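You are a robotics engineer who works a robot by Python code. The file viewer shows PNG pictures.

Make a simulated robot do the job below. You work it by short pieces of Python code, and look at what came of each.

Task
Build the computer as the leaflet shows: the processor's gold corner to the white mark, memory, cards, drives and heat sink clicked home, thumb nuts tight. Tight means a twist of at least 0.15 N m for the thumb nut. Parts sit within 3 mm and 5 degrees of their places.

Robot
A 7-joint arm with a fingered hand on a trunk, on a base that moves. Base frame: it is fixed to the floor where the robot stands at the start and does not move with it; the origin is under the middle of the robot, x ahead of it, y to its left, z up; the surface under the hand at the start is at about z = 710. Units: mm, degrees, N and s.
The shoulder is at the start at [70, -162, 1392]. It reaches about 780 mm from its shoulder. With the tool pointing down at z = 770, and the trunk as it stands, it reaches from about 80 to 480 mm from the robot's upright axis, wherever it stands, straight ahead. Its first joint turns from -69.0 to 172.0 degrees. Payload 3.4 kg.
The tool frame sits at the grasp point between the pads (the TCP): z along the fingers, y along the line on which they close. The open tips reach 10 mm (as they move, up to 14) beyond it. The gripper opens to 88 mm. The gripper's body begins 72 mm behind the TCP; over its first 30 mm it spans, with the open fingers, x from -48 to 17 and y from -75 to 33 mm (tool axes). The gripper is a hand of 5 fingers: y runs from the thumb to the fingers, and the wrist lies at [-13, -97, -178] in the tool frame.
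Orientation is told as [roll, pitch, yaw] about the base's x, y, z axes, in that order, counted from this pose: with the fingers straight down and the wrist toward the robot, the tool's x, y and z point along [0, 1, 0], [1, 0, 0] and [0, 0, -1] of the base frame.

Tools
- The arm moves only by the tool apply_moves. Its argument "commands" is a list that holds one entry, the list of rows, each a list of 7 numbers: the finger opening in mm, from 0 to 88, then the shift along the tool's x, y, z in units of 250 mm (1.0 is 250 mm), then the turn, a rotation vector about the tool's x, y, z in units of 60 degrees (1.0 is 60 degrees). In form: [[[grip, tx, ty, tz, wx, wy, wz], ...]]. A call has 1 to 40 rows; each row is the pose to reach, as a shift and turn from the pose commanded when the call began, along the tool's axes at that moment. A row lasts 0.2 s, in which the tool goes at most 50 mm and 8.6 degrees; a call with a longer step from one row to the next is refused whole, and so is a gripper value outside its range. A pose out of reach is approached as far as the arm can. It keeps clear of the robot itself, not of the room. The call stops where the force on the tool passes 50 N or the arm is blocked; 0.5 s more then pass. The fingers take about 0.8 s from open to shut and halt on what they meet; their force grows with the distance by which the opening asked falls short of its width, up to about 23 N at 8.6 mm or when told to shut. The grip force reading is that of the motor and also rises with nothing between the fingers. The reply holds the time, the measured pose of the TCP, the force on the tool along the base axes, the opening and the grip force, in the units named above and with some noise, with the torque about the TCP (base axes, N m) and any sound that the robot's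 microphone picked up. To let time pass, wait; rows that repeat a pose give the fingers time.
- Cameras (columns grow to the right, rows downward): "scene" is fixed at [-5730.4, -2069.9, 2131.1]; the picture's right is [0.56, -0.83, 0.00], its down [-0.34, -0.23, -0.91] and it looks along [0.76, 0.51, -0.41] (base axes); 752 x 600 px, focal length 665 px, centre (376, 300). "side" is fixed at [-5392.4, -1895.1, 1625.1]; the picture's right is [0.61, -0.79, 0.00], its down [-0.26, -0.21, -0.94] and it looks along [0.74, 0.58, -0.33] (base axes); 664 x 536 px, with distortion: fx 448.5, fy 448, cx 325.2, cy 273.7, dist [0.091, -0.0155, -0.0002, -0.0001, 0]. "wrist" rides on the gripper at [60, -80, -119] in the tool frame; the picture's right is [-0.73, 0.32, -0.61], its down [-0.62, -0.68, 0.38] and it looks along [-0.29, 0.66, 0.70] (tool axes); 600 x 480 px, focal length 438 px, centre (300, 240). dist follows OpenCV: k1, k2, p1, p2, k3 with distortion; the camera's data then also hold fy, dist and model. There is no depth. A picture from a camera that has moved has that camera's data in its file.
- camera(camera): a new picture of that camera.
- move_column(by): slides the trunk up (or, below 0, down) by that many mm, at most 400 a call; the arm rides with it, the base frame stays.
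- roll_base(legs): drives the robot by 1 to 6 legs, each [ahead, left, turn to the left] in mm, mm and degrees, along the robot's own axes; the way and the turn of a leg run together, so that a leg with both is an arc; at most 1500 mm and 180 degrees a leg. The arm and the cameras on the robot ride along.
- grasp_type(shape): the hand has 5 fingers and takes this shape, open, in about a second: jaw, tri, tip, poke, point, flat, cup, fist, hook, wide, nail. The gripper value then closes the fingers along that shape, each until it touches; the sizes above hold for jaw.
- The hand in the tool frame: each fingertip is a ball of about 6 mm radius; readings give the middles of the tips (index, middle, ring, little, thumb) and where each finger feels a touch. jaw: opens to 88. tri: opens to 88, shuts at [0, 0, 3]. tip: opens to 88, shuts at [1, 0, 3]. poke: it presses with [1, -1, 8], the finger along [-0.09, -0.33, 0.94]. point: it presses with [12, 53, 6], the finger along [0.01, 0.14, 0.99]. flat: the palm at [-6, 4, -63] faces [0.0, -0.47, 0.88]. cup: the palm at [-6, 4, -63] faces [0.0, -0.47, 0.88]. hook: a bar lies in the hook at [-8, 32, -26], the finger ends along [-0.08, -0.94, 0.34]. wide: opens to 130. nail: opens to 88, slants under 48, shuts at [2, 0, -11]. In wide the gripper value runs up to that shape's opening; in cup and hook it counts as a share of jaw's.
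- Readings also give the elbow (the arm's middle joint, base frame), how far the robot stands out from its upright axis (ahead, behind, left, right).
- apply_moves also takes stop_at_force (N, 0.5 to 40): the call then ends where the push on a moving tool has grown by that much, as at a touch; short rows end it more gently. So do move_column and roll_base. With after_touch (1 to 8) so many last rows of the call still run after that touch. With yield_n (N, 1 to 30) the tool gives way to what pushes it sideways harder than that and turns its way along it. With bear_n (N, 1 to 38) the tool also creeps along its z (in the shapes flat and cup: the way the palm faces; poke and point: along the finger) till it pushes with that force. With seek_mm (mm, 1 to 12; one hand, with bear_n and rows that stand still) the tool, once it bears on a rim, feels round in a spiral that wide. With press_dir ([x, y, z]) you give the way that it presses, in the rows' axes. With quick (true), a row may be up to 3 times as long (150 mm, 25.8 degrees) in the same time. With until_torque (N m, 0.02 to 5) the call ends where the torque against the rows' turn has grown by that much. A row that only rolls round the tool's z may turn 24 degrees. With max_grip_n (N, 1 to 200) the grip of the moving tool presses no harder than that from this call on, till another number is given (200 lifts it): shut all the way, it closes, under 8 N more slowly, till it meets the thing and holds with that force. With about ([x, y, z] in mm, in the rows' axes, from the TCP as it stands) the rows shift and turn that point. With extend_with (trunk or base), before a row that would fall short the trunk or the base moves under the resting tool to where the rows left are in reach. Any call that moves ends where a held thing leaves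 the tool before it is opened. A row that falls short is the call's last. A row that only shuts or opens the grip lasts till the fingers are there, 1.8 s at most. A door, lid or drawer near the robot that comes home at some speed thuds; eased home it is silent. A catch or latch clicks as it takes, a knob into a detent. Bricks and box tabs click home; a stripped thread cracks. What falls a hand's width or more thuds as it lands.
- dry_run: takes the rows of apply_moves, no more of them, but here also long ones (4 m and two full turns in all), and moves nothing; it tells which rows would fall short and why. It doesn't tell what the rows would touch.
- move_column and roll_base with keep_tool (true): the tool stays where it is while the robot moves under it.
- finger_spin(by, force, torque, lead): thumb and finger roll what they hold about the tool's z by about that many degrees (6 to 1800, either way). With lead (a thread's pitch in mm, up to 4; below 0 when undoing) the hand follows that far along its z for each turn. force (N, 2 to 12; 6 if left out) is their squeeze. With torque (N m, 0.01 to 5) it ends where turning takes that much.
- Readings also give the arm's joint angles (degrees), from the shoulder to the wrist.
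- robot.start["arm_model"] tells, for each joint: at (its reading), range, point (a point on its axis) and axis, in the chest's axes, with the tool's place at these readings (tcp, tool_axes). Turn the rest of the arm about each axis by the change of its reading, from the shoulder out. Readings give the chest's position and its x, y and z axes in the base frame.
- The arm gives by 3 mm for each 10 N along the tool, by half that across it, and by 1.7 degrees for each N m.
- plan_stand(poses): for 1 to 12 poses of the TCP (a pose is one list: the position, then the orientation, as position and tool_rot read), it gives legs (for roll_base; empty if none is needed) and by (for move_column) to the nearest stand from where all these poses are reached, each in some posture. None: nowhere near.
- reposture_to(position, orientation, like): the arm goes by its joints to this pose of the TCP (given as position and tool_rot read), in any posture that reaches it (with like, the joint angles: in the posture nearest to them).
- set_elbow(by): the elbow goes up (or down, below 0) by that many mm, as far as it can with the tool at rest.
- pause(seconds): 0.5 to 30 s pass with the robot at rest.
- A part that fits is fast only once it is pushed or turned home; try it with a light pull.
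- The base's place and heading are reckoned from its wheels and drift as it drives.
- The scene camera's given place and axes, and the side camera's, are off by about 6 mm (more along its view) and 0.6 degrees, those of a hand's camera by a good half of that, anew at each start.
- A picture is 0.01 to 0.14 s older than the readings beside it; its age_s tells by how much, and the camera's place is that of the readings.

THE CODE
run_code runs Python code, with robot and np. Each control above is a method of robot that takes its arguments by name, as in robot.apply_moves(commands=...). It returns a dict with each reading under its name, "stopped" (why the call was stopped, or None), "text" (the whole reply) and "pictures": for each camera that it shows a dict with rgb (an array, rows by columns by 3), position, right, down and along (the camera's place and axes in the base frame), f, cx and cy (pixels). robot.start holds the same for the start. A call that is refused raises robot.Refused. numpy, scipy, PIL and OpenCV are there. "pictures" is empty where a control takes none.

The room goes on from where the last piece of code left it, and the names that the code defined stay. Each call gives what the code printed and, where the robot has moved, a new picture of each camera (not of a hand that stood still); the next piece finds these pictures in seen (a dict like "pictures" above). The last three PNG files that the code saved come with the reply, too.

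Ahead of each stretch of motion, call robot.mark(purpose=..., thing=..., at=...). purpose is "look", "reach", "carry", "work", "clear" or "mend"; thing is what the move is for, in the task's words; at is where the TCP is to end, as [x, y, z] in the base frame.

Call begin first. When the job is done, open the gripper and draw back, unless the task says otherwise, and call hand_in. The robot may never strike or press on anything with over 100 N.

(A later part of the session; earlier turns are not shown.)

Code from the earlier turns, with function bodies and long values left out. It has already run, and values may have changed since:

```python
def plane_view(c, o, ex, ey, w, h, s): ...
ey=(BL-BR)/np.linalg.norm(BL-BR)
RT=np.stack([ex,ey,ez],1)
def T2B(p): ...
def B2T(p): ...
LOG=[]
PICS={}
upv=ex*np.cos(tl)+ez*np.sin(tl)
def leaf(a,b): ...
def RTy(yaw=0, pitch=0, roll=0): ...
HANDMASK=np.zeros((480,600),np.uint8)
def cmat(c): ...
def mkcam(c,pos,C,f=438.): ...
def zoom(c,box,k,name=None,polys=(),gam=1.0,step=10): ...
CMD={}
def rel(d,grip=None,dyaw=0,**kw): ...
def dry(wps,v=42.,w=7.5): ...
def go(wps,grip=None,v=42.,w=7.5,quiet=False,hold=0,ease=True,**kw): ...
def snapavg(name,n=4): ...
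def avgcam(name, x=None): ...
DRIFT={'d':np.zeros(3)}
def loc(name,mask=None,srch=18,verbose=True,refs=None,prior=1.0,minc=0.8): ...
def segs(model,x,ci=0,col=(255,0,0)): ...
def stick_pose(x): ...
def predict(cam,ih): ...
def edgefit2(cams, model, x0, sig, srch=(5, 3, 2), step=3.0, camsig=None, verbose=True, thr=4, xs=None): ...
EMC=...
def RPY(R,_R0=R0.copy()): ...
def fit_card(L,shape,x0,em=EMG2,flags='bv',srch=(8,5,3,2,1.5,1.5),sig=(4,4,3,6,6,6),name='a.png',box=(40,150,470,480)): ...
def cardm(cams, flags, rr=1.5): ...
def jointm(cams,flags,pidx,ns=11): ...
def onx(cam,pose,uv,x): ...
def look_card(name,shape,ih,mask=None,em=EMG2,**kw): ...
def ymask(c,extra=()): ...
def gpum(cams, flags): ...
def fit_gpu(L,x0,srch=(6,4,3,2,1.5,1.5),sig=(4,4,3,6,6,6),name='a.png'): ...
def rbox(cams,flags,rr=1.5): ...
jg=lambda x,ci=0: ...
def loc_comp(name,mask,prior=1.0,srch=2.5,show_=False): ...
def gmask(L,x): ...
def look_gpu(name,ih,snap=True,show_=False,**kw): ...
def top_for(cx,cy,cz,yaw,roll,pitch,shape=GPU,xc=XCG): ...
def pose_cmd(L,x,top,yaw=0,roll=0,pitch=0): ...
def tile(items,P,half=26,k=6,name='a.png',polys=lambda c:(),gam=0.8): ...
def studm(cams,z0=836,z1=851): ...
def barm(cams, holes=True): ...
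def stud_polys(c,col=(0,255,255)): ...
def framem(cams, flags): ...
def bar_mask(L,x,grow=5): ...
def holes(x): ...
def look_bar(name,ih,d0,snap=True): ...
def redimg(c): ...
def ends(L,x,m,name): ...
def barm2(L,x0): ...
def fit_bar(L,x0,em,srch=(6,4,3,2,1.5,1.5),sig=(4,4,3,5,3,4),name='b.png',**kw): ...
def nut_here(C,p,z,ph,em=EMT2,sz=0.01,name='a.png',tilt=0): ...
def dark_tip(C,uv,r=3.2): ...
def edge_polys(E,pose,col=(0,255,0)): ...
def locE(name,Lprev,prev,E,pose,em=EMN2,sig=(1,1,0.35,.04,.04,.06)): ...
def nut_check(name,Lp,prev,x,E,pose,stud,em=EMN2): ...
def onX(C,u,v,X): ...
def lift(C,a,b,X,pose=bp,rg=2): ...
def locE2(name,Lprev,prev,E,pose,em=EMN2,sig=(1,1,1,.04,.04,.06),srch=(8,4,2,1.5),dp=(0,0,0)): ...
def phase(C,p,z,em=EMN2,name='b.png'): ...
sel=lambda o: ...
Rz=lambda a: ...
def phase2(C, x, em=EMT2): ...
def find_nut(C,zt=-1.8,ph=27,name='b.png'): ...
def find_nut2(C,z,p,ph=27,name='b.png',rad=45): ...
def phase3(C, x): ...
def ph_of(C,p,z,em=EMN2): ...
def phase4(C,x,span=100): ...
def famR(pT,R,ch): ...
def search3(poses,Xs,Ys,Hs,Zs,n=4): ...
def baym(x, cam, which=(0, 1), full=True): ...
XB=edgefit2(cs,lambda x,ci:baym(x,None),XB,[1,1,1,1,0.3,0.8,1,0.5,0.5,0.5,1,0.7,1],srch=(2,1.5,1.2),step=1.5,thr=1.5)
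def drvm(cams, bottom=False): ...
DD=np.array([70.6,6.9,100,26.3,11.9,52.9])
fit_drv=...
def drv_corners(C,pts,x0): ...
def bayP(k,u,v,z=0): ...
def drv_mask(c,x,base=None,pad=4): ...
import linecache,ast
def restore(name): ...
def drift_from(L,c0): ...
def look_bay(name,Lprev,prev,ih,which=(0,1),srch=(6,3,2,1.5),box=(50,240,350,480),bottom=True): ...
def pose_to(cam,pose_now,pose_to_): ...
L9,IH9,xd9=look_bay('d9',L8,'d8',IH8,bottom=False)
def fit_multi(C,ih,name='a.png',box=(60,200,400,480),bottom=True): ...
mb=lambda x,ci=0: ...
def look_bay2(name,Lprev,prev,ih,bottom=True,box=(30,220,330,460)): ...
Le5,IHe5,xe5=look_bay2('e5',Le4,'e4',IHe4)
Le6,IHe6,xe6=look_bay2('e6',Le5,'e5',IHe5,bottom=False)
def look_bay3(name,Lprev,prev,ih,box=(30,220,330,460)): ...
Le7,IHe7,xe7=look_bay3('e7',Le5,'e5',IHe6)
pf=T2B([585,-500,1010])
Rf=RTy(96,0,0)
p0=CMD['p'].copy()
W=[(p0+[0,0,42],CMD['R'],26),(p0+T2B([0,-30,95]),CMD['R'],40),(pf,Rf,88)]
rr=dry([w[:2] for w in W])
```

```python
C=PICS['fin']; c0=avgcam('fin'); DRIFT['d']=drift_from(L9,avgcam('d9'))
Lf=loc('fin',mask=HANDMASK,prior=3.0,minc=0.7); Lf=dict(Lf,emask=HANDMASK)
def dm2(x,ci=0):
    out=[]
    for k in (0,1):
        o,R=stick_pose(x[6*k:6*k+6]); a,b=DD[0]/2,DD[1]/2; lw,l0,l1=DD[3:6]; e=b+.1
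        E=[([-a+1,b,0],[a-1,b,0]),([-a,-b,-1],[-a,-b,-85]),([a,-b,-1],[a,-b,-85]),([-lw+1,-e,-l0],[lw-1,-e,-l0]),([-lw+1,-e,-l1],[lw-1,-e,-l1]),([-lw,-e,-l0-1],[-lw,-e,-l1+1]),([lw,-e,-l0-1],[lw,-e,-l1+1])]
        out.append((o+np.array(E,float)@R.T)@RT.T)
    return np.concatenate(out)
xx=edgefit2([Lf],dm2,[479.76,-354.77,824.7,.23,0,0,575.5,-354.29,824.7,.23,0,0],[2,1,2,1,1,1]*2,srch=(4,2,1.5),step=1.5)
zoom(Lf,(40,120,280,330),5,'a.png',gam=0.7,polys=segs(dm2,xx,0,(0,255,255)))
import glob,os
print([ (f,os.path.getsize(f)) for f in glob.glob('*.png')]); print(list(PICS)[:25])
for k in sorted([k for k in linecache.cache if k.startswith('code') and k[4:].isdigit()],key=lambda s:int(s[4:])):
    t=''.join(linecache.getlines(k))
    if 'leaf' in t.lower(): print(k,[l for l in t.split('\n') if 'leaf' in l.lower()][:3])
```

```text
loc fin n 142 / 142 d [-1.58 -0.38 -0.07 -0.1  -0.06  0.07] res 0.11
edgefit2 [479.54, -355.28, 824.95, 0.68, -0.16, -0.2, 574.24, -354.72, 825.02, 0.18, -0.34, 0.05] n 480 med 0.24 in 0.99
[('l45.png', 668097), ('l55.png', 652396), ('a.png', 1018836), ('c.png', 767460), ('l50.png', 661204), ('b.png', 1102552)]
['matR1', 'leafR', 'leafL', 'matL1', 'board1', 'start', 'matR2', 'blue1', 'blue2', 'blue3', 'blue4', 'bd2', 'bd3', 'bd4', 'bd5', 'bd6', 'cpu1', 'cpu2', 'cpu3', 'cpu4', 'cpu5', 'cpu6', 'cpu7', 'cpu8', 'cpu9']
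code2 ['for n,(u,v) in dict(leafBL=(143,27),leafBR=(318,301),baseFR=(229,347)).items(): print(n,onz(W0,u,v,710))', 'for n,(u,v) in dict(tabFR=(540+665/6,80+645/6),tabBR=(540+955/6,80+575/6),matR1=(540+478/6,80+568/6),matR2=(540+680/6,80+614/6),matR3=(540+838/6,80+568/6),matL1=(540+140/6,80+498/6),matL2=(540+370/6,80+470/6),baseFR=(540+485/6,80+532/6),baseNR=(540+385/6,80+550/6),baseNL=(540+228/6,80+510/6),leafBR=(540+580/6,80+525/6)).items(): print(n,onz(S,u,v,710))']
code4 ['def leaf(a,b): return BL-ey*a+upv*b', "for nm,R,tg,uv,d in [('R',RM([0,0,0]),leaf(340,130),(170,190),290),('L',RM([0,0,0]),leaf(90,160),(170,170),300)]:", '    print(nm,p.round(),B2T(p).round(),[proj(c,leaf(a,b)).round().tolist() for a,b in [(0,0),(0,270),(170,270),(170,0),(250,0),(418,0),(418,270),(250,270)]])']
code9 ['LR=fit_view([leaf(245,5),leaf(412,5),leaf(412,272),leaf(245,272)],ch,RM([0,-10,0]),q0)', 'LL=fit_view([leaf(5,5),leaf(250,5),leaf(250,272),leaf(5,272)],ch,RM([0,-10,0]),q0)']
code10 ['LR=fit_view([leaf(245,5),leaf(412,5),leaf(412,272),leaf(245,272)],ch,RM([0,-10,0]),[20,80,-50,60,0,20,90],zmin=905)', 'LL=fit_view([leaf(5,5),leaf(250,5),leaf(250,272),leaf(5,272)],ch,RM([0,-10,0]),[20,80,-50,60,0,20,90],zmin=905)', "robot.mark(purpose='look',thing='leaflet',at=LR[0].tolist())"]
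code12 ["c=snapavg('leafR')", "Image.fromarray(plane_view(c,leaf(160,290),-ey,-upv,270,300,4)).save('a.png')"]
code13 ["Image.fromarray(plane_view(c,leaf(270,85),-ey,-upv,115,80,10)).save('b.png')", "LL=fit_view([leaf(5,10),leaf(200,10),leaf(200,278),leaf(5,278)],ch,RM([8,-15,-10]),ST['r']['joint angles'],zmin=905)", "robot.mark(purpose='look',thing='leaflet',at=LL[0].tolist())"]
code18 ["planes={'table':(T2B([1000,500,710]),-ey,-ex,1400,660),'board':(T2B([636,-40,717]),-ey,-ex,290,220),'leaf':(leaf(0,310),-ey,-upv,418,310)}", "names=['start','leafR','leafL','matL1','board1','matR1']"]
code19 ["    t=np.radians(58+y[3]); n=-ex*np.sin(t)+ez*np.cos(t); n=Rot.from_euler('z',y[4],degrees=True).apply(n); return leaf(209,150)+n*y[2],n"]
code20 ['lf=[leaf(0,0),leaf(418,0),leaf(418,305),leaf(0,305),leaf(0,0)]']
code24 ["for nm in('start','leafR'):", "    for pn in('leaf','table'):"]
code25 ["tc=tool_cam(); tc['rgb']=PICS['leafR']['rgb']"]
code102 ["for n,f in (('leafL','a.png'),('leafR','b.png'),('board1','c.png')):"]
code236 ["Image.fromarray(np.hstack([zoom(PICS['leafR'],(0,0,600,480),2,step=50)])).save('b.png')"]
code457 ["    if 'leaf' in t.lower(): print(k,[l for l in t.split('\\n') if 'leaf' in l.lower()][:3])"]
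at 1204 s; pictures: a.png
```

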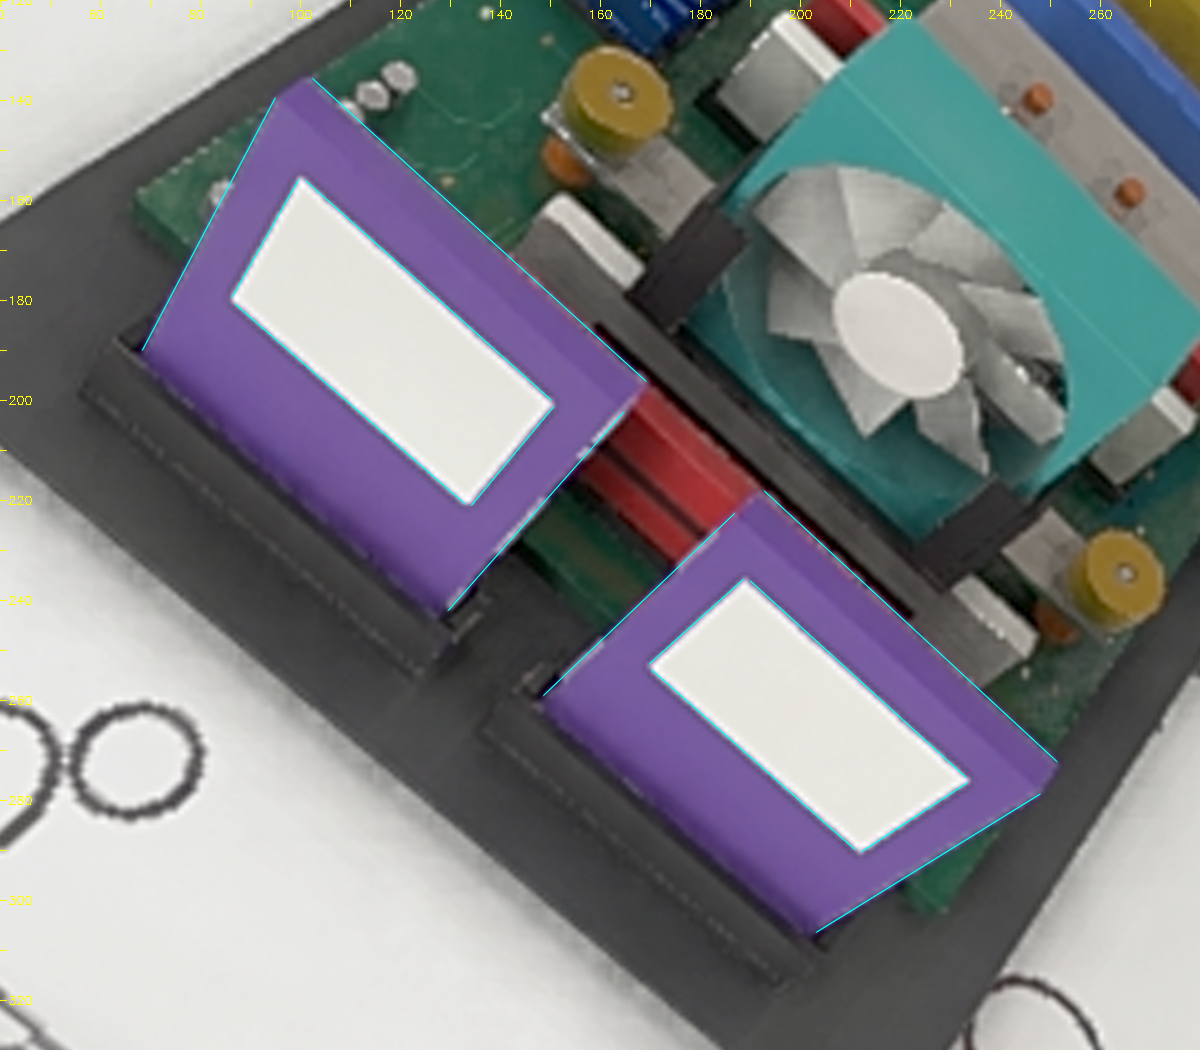

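```python
from PIL import Image
Image.fromarray(plane_view(avgcam('leafR'),T2B(B2T(leaf(160,290))),-ey,-upv,270,300,4)).save('a.png')
Image.fromarray(plane_view(avgcam('leafL'),leaf(0,300),-ey,-upv,270,300,4)).save('b.png')
print([ (l.get('time_s'),[x for x in l['text'].split('\n') if x.startswith('heard')]) for l in LOG if 'text' in l and 'heard' in l['text']])
```

```text
[(43.8, ['heard: snap']), (103.1, ['heard: snap']), (136.5, ['heard: snap']), (150.7, ['heard: snap']), (167.4, ['heard: snap']), (740.2, ['heard: snap']), (762.6, ['heard: snap']), (782.3, ['heard: snap']), (1178.2, ['heard: snap']), (1199.0, ['heard: snap'])]
at 1204 s; pictures: a.png, b.png
```

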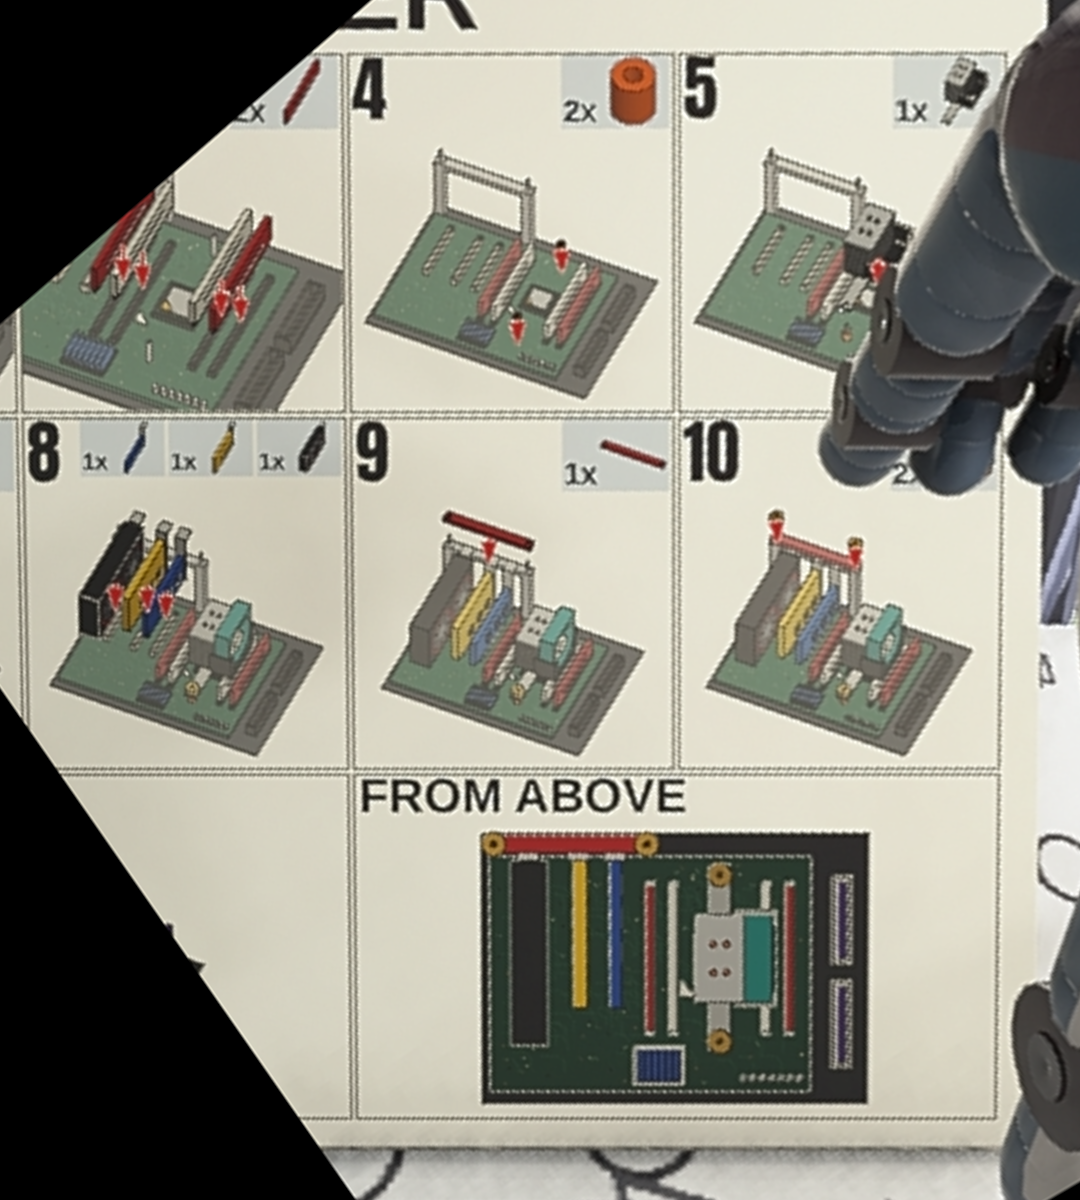

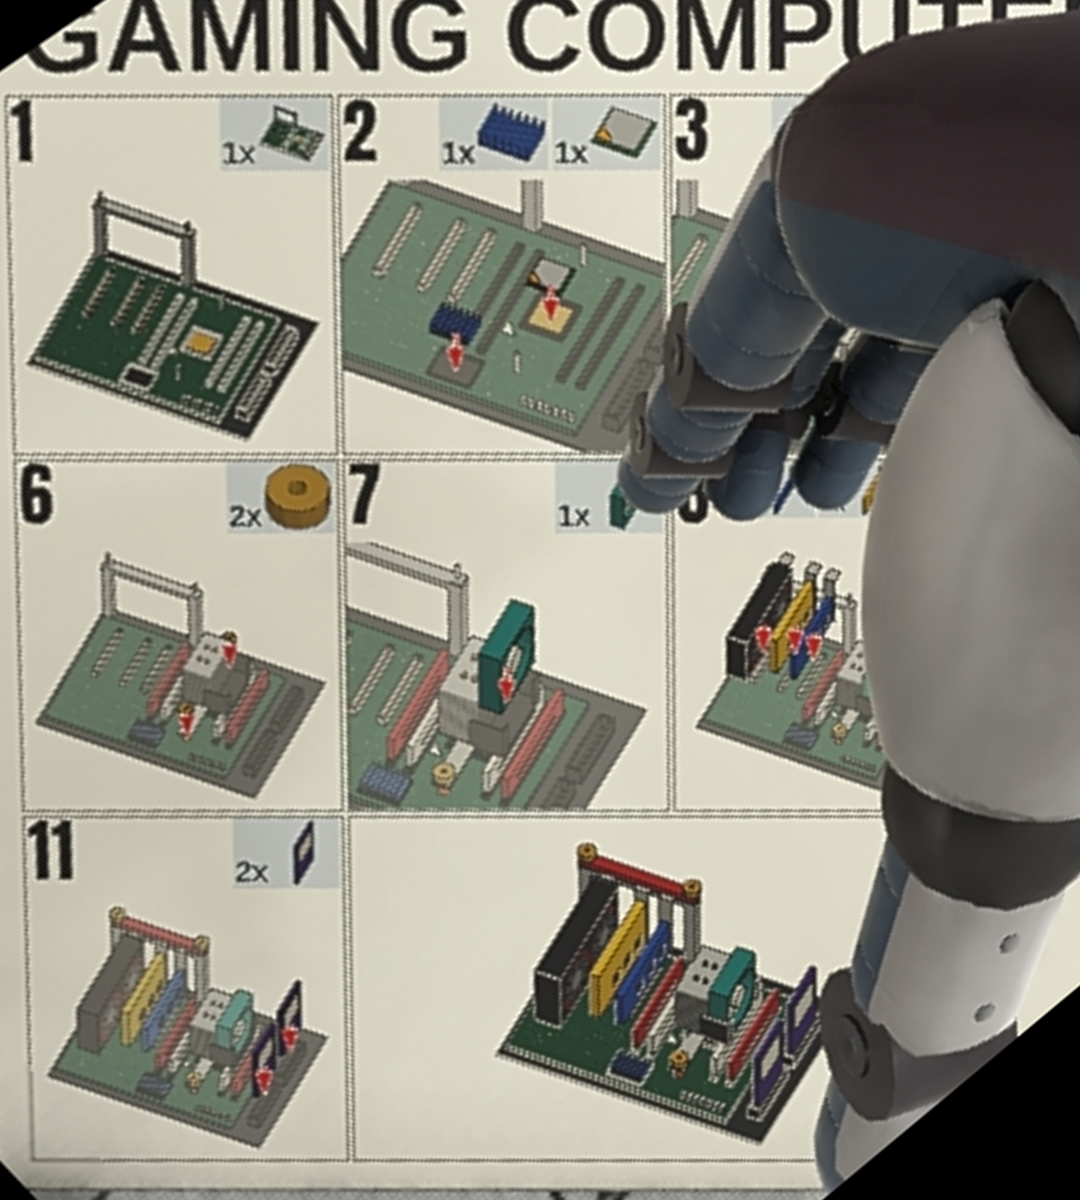

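Request:
hand_in()

```text
Handed in.
```

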